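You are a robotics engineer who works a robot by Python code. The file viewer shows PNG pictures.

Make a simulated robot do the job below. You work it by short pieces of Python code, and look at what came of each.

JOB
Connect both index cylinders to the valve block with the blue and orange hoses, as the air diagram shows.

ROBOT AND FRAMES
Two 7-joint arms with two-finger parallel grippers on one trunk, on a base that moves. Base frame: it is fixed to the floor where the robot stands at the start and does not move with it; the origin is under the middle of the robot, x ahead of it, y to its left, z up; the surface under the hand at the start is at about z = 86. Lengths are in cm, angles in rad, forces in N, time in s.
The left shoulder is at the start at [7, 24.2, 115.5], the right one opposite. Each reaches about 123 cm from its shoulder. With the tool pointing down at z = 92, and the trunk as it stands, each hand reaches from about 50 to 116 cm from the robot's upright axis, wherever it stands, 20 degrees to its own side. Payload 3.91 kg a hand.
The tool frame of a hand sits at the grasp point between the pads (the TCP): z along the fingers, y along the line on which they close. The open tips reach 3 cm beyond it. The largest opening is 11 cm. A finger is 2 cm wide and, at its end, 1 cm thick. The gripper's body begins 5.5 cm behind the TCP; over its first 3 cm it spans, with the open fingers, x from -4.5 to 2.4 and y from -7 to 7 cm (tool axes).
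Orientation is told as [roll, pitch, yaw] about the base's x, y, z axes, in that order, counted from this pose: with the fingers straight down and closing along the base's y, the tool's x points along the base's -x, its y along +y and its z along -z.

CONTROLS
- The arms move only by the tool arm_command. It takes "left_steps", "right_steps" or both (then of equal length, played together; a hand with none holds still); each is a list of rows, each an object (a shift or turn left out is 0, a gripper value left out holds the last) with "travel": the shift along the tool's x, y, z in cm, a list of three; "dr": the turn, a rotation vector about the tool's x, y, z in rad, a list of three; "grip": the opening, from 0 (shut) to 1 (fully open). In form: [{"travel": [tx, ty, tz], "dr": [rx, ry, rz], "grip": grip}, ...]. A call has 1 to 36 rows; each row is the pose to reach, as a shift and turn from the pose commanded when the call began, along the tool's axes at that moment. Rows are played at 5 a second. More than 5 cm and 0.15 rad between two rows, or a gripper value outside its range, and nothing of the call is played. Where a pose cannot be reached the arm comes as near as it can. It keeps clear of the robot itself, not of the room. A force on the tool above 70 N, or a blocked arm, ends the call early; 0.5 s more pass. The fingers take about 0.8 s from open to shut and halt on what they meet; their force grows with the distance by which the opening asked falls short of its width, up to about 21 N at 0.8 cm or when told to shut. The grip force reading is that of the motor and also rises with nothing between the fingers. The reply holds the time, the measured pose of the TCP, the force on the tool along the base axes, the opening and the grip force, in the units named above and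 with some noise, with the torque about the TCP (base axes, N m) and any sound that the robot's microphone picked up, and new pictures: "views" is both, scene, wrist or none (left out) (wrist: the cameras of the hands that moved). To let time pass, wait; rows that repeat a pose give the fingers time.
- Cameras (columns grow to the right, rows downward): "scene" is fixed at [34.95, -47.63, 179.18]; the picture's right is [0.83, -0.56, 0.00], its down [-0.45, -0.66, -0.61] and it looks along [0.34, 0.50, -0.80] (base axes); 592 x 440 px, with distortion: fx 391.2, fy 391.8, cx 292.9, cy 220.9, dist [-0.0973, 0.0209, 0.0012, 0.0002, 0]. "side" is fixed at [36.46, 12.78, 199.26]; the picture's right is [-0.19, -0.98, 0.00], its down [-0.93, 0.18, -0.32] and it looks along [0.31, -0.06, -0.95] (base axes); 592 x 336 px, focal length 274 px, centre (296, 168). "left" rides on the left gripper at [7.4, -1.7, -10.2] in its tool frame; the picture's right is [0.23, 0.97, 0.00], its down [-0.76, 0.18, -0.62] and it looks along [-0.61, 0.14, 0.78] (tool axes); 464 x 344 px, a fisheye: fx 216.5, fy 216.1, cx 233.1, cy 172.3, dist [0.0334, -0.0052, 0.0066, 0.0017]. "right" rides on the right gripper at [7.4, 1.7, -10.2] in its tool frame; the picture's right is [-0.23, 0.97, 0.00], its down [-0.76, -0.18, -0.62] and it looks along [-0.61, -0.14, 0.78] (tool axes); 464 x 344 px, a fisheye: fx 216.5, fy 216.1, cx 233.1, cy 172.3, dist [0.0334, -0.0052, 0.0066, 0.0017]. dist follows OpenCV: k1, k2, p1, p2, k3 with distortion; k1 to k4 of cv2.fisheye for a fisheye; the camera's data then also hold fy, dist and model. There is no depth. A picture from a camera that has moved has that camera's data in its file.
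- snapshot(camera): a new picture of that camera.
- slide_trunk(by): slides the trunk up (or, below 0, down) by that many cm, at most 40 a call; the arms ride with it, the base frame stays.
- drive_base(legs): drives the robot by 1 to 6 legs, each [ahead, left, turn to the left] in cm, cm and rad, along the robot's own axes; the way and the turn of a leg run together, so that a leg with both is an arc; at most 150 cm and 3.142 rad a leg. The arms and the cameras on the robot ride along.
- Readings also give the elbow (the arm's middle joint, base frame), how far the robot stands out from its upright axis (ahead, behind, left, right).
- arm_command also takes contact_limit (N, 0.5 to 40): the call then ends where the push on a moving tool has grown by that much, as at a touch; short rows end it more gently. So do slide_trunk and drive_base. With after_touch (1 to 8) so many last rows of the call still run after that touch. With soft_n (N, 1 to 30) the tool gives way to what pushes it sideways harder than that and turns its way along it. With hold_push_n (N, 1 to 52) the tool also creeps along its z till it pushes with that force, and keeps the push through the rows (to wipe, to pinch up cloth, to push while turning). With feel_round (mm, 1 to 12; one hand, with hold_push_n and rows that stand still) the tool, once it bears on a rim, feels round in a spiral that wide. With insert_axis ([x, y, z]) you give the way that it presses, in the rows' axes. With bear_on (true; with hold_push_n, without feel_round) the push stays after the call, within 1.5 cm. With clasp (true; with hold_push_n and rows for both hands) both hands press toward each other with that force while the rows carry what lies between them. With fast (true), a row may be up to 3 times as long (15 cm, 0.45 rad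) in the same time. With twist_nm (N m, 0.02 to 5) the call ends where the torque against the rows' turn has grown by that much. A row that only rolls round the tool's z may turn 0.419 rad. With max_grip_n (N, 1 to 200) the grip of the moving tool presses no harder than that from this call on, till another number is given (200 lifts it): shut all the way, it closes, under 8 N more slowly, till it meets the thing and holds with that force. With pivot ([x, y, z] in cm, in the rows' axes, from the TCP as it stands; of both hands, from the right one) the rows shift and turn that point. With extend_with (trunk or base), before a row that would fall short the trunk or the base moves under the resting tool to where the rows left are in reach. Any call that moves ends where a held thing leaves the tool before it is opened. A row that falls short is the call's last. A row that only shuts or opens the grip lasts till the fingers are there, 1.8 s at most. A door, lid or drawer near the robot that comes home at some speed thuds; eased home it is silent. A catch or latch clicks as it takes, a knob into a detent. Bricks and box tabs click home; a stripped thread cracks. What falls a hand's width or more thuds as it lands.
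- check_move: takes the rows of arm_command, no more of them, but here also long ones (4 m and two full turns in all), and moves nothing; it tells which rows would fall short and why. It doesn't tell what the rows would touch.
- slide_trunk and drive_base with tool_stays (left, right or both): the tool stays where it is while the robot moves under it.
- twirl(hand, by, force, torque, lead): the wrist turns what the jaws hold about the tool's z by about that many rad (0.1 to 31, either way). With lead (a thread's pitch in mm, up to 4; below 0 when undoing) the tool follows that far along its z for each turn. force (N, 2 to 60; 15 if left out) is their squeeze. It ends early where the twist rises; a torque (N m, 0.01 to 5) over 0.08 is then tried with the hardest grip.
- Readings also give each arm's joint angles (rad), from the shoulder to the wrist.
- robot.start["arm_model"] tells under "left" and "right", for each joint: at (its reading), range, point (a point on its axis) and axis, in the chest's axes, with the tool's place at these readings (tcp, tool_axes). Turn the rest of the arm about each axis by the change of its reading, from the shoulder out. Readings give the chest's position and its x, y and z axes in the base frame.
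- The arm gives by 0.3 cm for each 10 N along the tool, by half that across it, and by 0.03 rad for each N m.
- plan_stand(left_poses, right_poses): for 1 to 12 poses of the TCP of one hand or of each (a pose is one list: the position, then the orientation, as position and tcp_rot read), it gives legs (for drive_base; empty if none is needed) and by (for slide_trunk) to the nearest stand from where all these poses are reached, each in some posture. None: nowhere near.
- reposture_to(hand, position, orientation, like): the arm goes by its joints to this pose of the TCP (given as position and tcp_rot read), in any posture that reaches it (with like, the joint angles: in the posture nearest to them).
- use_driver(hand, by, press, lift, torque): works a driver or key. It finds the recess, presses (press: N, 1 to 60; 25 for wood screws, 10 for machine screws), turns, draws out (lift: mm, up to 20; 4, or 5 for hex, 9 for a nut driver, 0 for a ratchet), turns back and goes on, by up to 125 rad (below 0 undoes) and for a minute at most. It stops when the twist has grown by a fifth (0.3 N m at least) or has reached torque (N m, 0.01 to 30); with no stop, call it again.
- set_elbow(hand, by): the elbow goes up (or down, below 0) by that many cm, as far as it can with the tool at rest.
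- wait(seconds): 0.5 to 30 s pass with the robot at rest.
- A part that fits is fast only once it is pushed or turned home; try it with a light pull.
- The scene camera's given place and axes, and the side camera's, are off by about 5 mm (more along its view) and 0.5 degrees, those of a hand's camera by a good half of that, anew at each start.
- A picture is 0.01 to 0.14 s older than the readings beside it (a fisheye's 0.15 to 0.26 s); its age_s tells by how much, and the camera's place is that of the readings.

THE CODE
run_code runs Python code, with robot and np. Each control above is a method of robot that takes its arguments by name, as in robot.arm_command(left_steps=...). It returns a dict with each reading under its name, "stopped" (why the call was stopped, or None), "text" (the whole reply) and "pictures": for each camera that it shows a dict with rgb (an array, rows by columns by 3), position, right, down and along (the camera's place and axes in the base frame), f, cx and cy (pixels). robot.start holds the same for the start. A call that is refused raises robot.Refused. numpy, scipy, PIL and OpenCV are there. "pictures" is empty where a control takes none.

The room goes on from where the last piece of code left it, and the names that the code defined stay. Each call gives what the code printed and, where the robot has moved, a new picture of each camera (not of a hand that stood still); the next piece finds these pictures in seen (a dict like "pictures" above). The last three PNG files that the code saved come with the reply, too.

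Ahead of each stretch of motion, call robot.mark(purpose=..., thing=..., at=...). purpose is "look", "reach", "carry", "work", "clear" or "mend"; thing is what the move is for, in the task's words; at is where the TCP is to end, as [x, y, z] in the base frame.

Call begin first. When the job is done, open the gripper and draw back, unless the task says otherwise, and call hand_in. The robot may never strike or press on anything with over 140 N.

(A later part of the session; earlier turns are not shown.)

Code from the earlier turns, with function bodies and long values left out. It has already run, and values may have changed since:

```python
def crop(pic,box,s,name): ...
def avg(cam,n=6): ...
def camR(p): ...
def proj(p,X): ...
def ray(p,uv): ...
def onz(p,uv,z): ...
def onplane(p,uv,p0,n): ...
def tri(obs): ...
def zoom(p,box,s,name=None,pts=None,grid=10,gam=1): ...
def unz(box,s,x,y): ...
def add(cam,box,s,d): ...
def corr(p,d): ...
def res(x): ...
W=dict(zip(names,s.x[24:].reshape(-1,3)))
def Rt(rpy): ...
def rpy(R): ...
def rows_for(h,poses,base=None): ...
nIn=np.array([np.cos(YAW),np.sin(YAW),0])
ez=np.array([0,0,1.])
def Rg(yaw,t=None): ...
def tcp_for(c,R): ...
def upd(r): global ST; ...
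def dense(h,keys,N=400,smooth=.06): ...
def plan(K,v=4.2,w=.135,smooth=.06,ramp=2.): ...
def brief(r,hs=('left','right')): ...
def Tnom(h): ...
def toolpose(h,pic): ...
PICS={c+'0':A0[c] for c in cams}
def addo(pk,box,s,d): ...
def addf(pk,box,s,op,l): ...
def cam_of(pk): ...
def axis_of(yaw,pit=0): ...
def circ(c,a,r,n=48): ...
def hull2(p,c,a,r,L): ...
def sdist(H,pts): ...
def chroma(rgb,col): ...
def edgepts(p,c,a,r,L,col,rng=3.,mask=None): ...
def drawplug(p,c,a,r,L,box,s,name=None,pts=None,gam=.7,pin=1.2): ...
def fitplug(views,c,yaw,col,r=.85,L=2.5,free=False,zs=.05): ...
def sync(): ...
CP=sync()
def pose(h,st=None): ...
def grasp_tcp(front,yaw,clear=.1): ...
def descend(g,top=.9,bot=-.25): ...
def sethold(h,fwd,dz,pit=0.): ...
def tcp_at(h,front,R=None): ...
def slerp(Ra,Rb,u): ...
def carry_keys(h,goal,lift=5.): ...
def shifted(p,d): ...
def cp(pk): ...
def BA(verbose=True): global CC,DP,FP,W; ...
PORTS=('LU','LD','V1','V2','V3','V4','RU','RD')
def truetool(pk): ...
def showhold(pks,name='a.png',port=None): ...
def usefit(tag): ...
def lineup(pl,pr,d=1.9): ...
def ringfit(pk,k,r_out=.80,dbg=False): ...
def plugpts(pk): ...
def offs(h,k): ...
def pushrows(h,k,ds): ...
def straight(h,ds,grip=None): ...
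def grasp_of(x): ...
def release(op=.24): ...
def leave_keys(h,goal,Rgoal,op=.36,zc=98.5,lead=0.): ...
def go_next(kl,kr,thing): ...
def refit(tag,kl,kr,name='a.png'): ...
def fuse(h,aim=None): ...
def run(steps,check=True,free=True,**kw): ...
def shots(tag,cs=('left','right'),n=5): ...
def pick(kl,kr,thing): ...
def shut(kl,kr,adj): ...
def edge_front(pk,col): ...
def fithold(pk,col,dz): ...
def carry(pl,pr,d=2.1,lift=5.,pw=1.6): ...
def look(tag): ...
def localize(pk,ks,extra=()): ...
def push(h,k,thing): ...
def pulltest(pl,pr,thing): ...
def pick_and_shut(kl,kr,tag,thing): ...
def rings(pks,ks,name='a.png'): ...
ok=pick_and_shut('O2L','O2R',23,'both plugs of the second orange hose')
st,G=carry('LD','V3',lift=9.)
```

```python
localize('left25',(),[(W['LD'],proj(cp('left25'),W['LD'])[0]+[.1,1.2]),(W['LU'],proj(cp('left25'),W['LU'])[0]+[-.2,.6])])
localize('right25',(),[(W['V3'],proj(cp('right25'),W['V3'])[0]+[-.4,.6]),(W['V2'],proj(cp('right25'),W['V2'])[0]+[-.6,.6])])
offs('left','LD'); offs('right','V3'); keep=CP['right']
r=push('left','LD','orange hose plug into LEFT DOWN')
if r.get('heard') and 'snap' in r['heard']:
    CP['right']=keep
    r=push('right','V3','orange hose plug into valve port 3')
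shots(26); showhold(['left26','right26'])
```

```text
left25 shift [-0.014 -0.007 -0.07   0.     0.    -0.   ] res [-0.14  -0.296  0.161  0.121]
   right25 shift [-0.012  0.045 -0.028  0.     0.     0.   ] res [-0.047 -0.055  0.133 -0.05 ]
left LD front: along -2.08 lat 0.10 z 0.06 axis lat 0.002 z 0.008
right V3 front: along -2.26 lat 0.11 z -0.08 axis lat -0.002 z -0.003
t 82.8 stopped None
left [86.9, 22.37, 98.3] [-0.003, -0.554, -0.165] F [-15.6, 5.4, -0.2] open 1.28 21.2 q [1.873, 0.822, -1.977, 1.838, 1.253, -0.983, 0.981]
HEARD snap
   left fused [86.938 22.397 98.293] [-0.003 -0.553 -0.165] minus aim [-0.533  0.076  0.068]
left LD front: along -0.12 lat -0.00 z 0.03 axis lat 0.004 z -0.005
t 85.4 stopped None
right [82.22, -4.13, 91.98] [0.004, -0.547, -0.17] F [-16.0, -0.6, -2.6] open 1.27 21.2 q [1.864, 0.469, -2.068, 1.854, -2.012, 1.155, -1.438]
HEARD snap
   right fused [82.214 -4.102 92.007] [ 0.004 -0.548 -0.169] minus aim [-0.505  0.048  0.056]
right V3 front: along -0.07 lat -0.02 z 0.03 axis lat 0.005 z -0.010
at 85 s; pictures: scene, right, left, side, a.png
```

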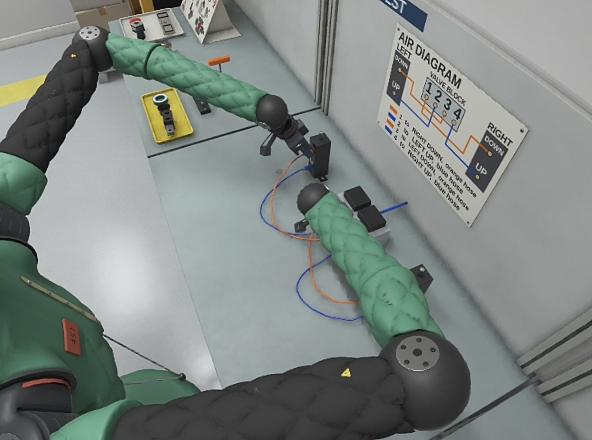

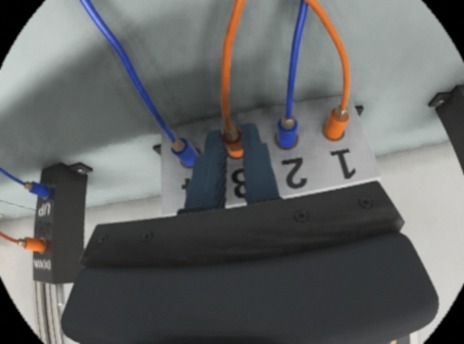

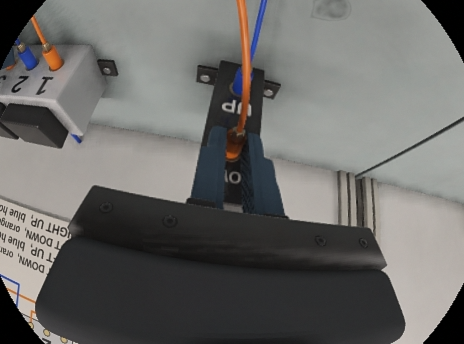

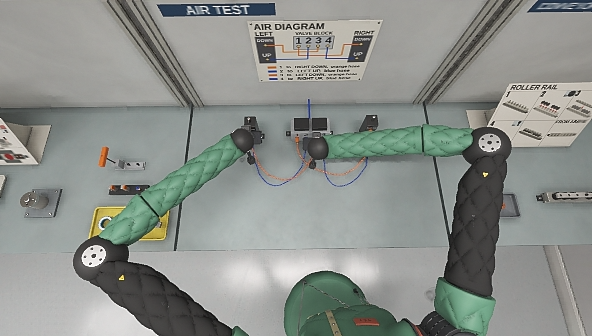

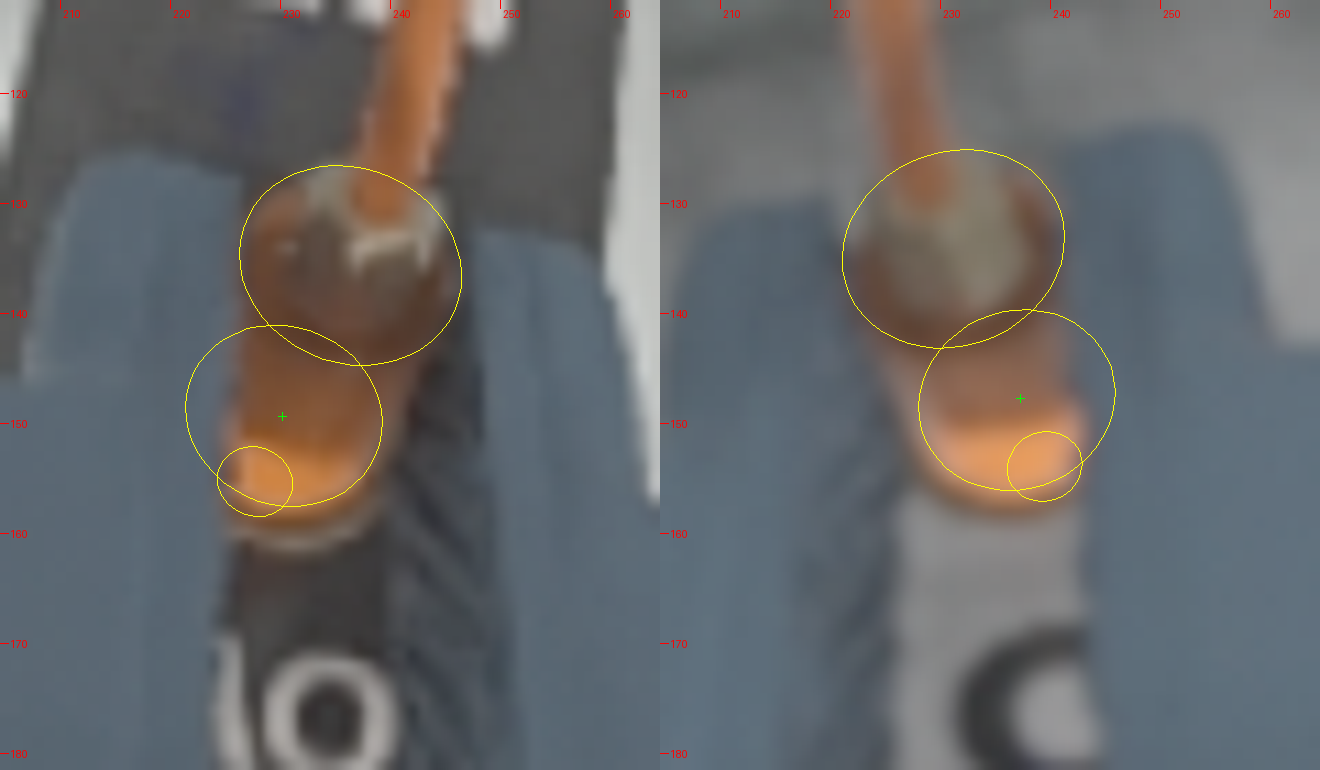

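```python
ok=pulltest('LD','V3','light pull on the plugs in LEFT DOWN and valve port 3')
if ok:
    st=release(.22); r=run(st,check=False); K={}
    for h,goal in (('left',np.array([70,30,111.])),('right',np.array([64,-16,109.]))):
        p0,Ra=CP[h]; K[h]=[(.14,p0-1.2*nIn+2.4*ez,Ra,.22),(.36,p0-4*nIn+7*ez,Ra,.22),(1,goal,Ra,1.)]
    mv=plan(K,v=3,smooth=.06,ramp=2.5)
    robot.mark(purpose='clear',thing='the connected hoses',at=[70,30,111])
    r=run(mv); shots(27,('left','right','scene','side'),n=8)
    zoom(PICS['side27'],(230,110,400,200),8,'a.png'); zoom(PICS['left27'],(0,40,330,220),4,'b.png',grid=20); zoom(PICS['right27'],(140,40,464,220),4,'c.png',grid=20)
```

```text
t 86.6 stopped None
left [86.87, 22.37, 98.26] [0.001, -0.564, -0.168] F [6.0, 3.8, -0.2] open 1.28 21.3 q [1.895, 0.827, -1.993, 1.852, 1.244, -0.974, 0.993]
right [82.23, -4.0, 91.91] [0.008, -0.563, -0.172] F [3.1, -2.5, -1.8] open 1.27 21.0 q [1.883, 0.469, -2.077, 1.873, -2.025, 1.157, -1.415]
   left fused [86.904 22.39  98.226] [-0.    -0.565 -0.168] minus aim [ 0.689 -0.135 -0.074]
   right fused [82.174 -3.954 91.864] [ 0.007 -0.564 -0.171] minus aim [ 0.732  0.014 -0.143]
left pull 5.3 moved -0.04
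left LD front: along -0.12 lat -0.01 z -0.00 axis lat 0.003 z 0.006
right pull 3.5 moved -0.06
right V3 front: along -0.10 lat 0.12 z -0.06 axis lat 0.004 z 0.005
t 88.8 stopped None
left [86.93, 22.46, 98.07] [-0.005, -0.562, -0.167] F [-0.3, -0.6, 0.5] open 2.37 0.0 q [1.892, 0.827, -1.991, 1.847, 1.25, -0.97, 0.986]
right [82.25, -3.99, 91.96] [0.007, -0.559, -0.169] F [0.1, -0.6, 0.2] open 2.38 0.0 q [1.88, 0.469, -2.075, 1.866, -2.016, 1.154, -1.426]
   left fused [86.94  22.435 98.197] [-0.005 -0.563 -0.168] minus aim [ 0.036  0.045 -0.029]
   right fused [82.225 -3.958 91.967] [ 0.007 -0.559 -0.168] minus aim [ 0.051 -0.004  0.103]
t 92.0 stopped None
left [69.79, 29.85, 111.19] [-0.007, -0.563, -0.163] F [0.0, 0.5, -0.2] open 10.8 0.1 q [2.117, 1.147, -1.925, 2.203, 1.386, -1.196, 0.935]
right [63.69, -16.06, 109.14] [0.01, -0.56, -0.169] F [0.3, -0.5, 0.2] open 10.8 0.0 q [2.185, 0.827, -2.002, 2.332, -1.826, 1.344, -1.461]
   left fused [ 69.878  29.9   111.124] [-0.006 -0.563 -0.165] minus aim [-0.122 -0.1    0.124]
   right fused [ 63.786 -16.018 109.124] [ 0.009 -0.56  -0.169] minus aim [-0.214 -0.018  0.124]
at 92 s; pictures: scene, right, left, side, a.png, b.png, c.png
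```

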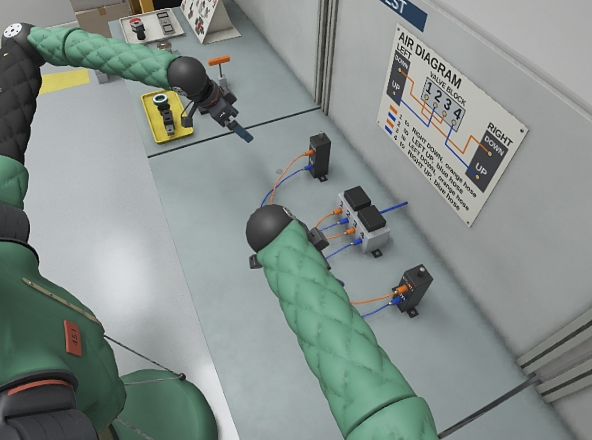

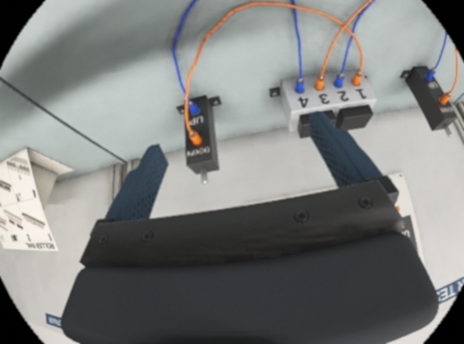

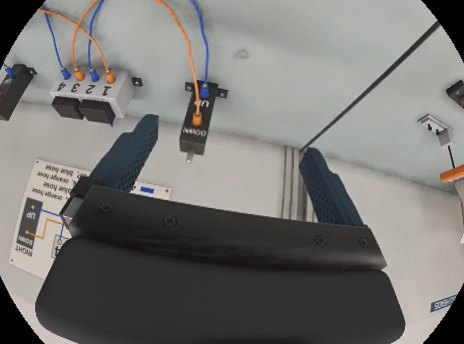

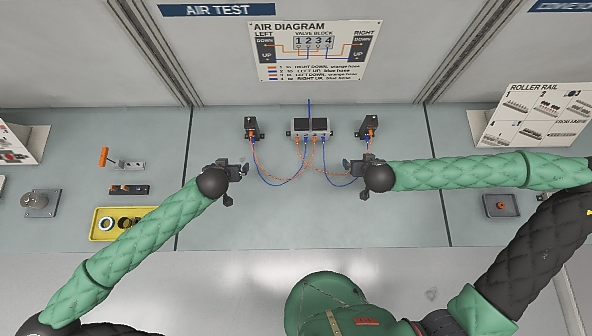

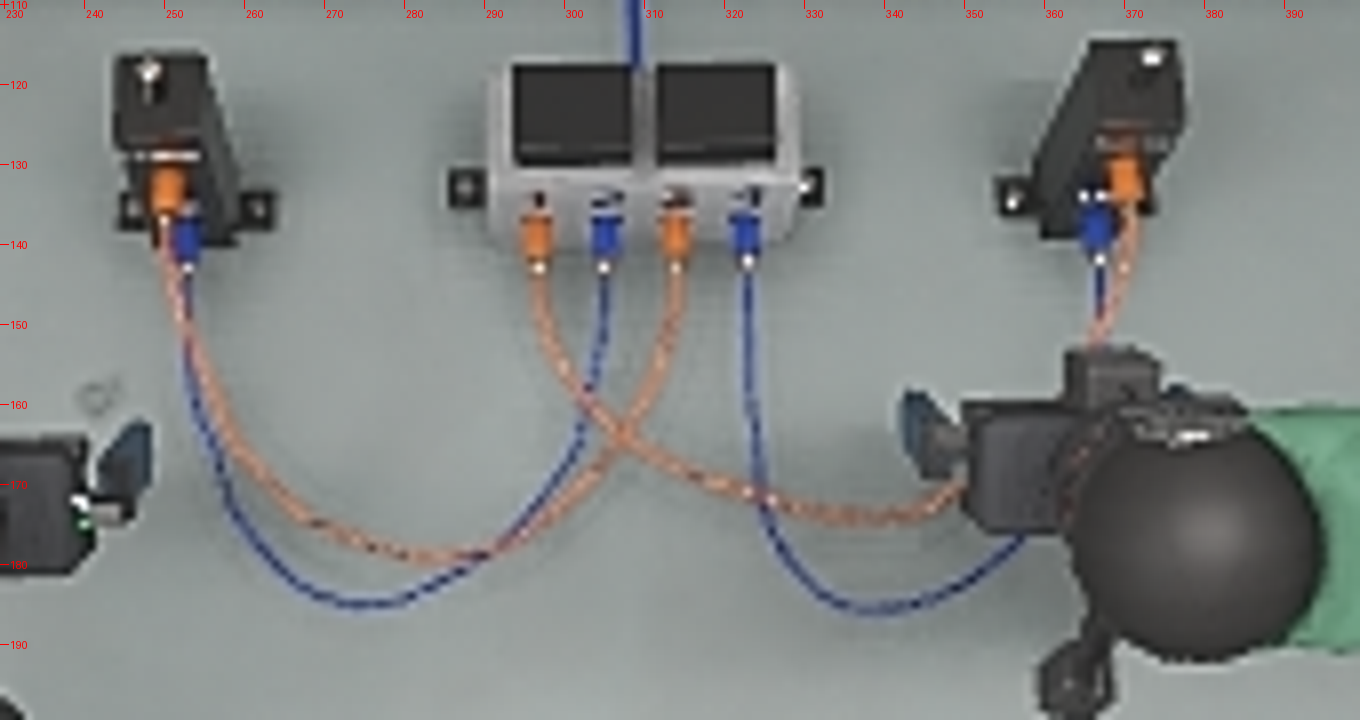

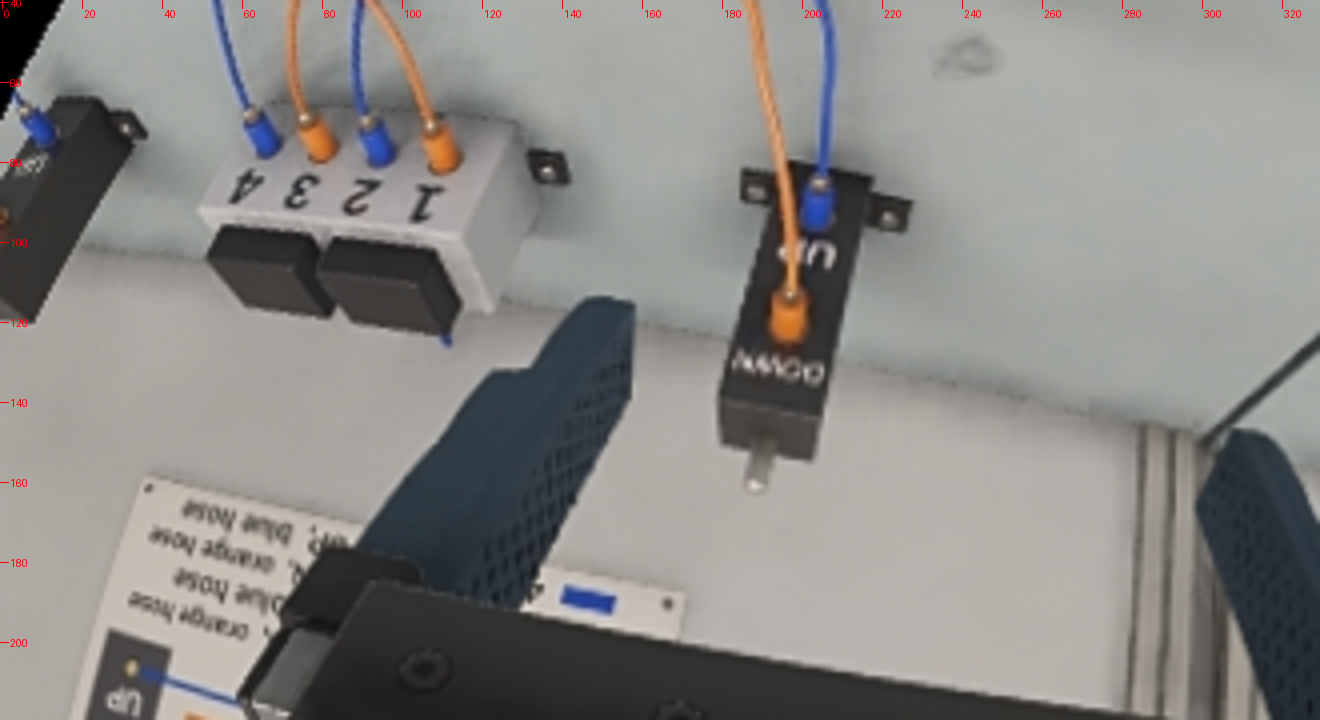

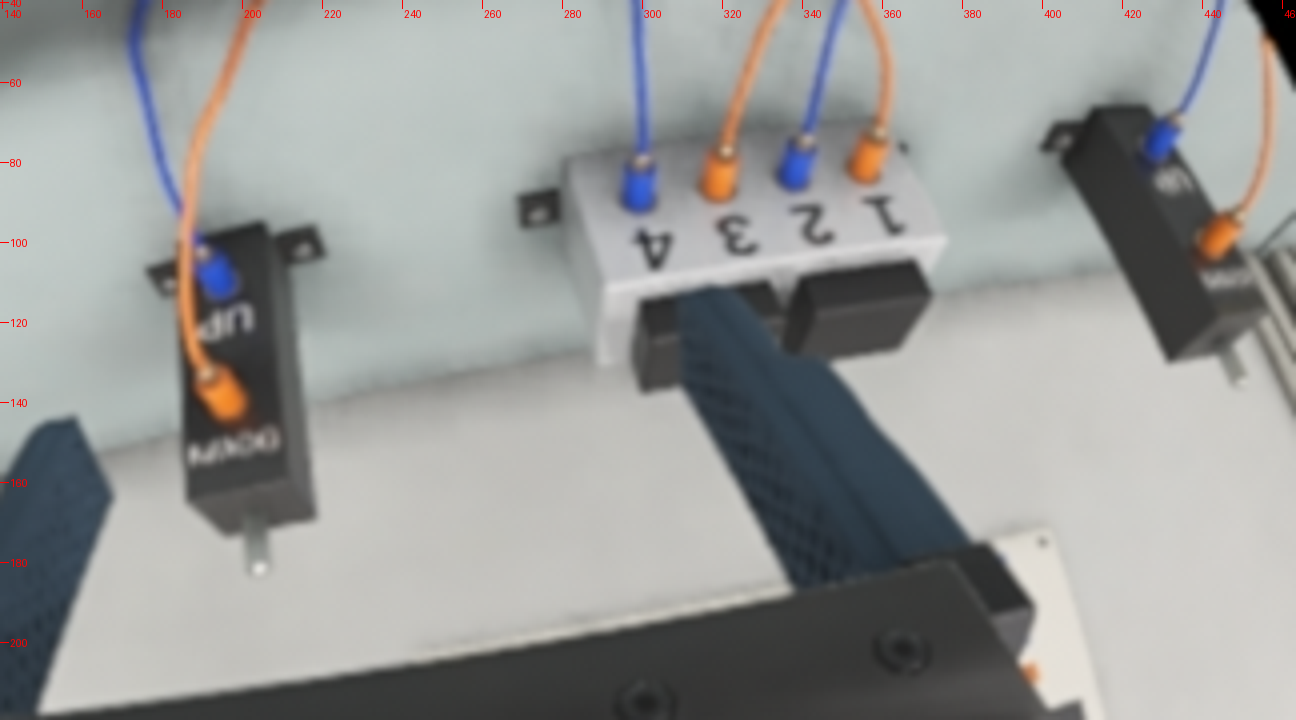

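Request:
hand_in()

```text
Handed in.
```

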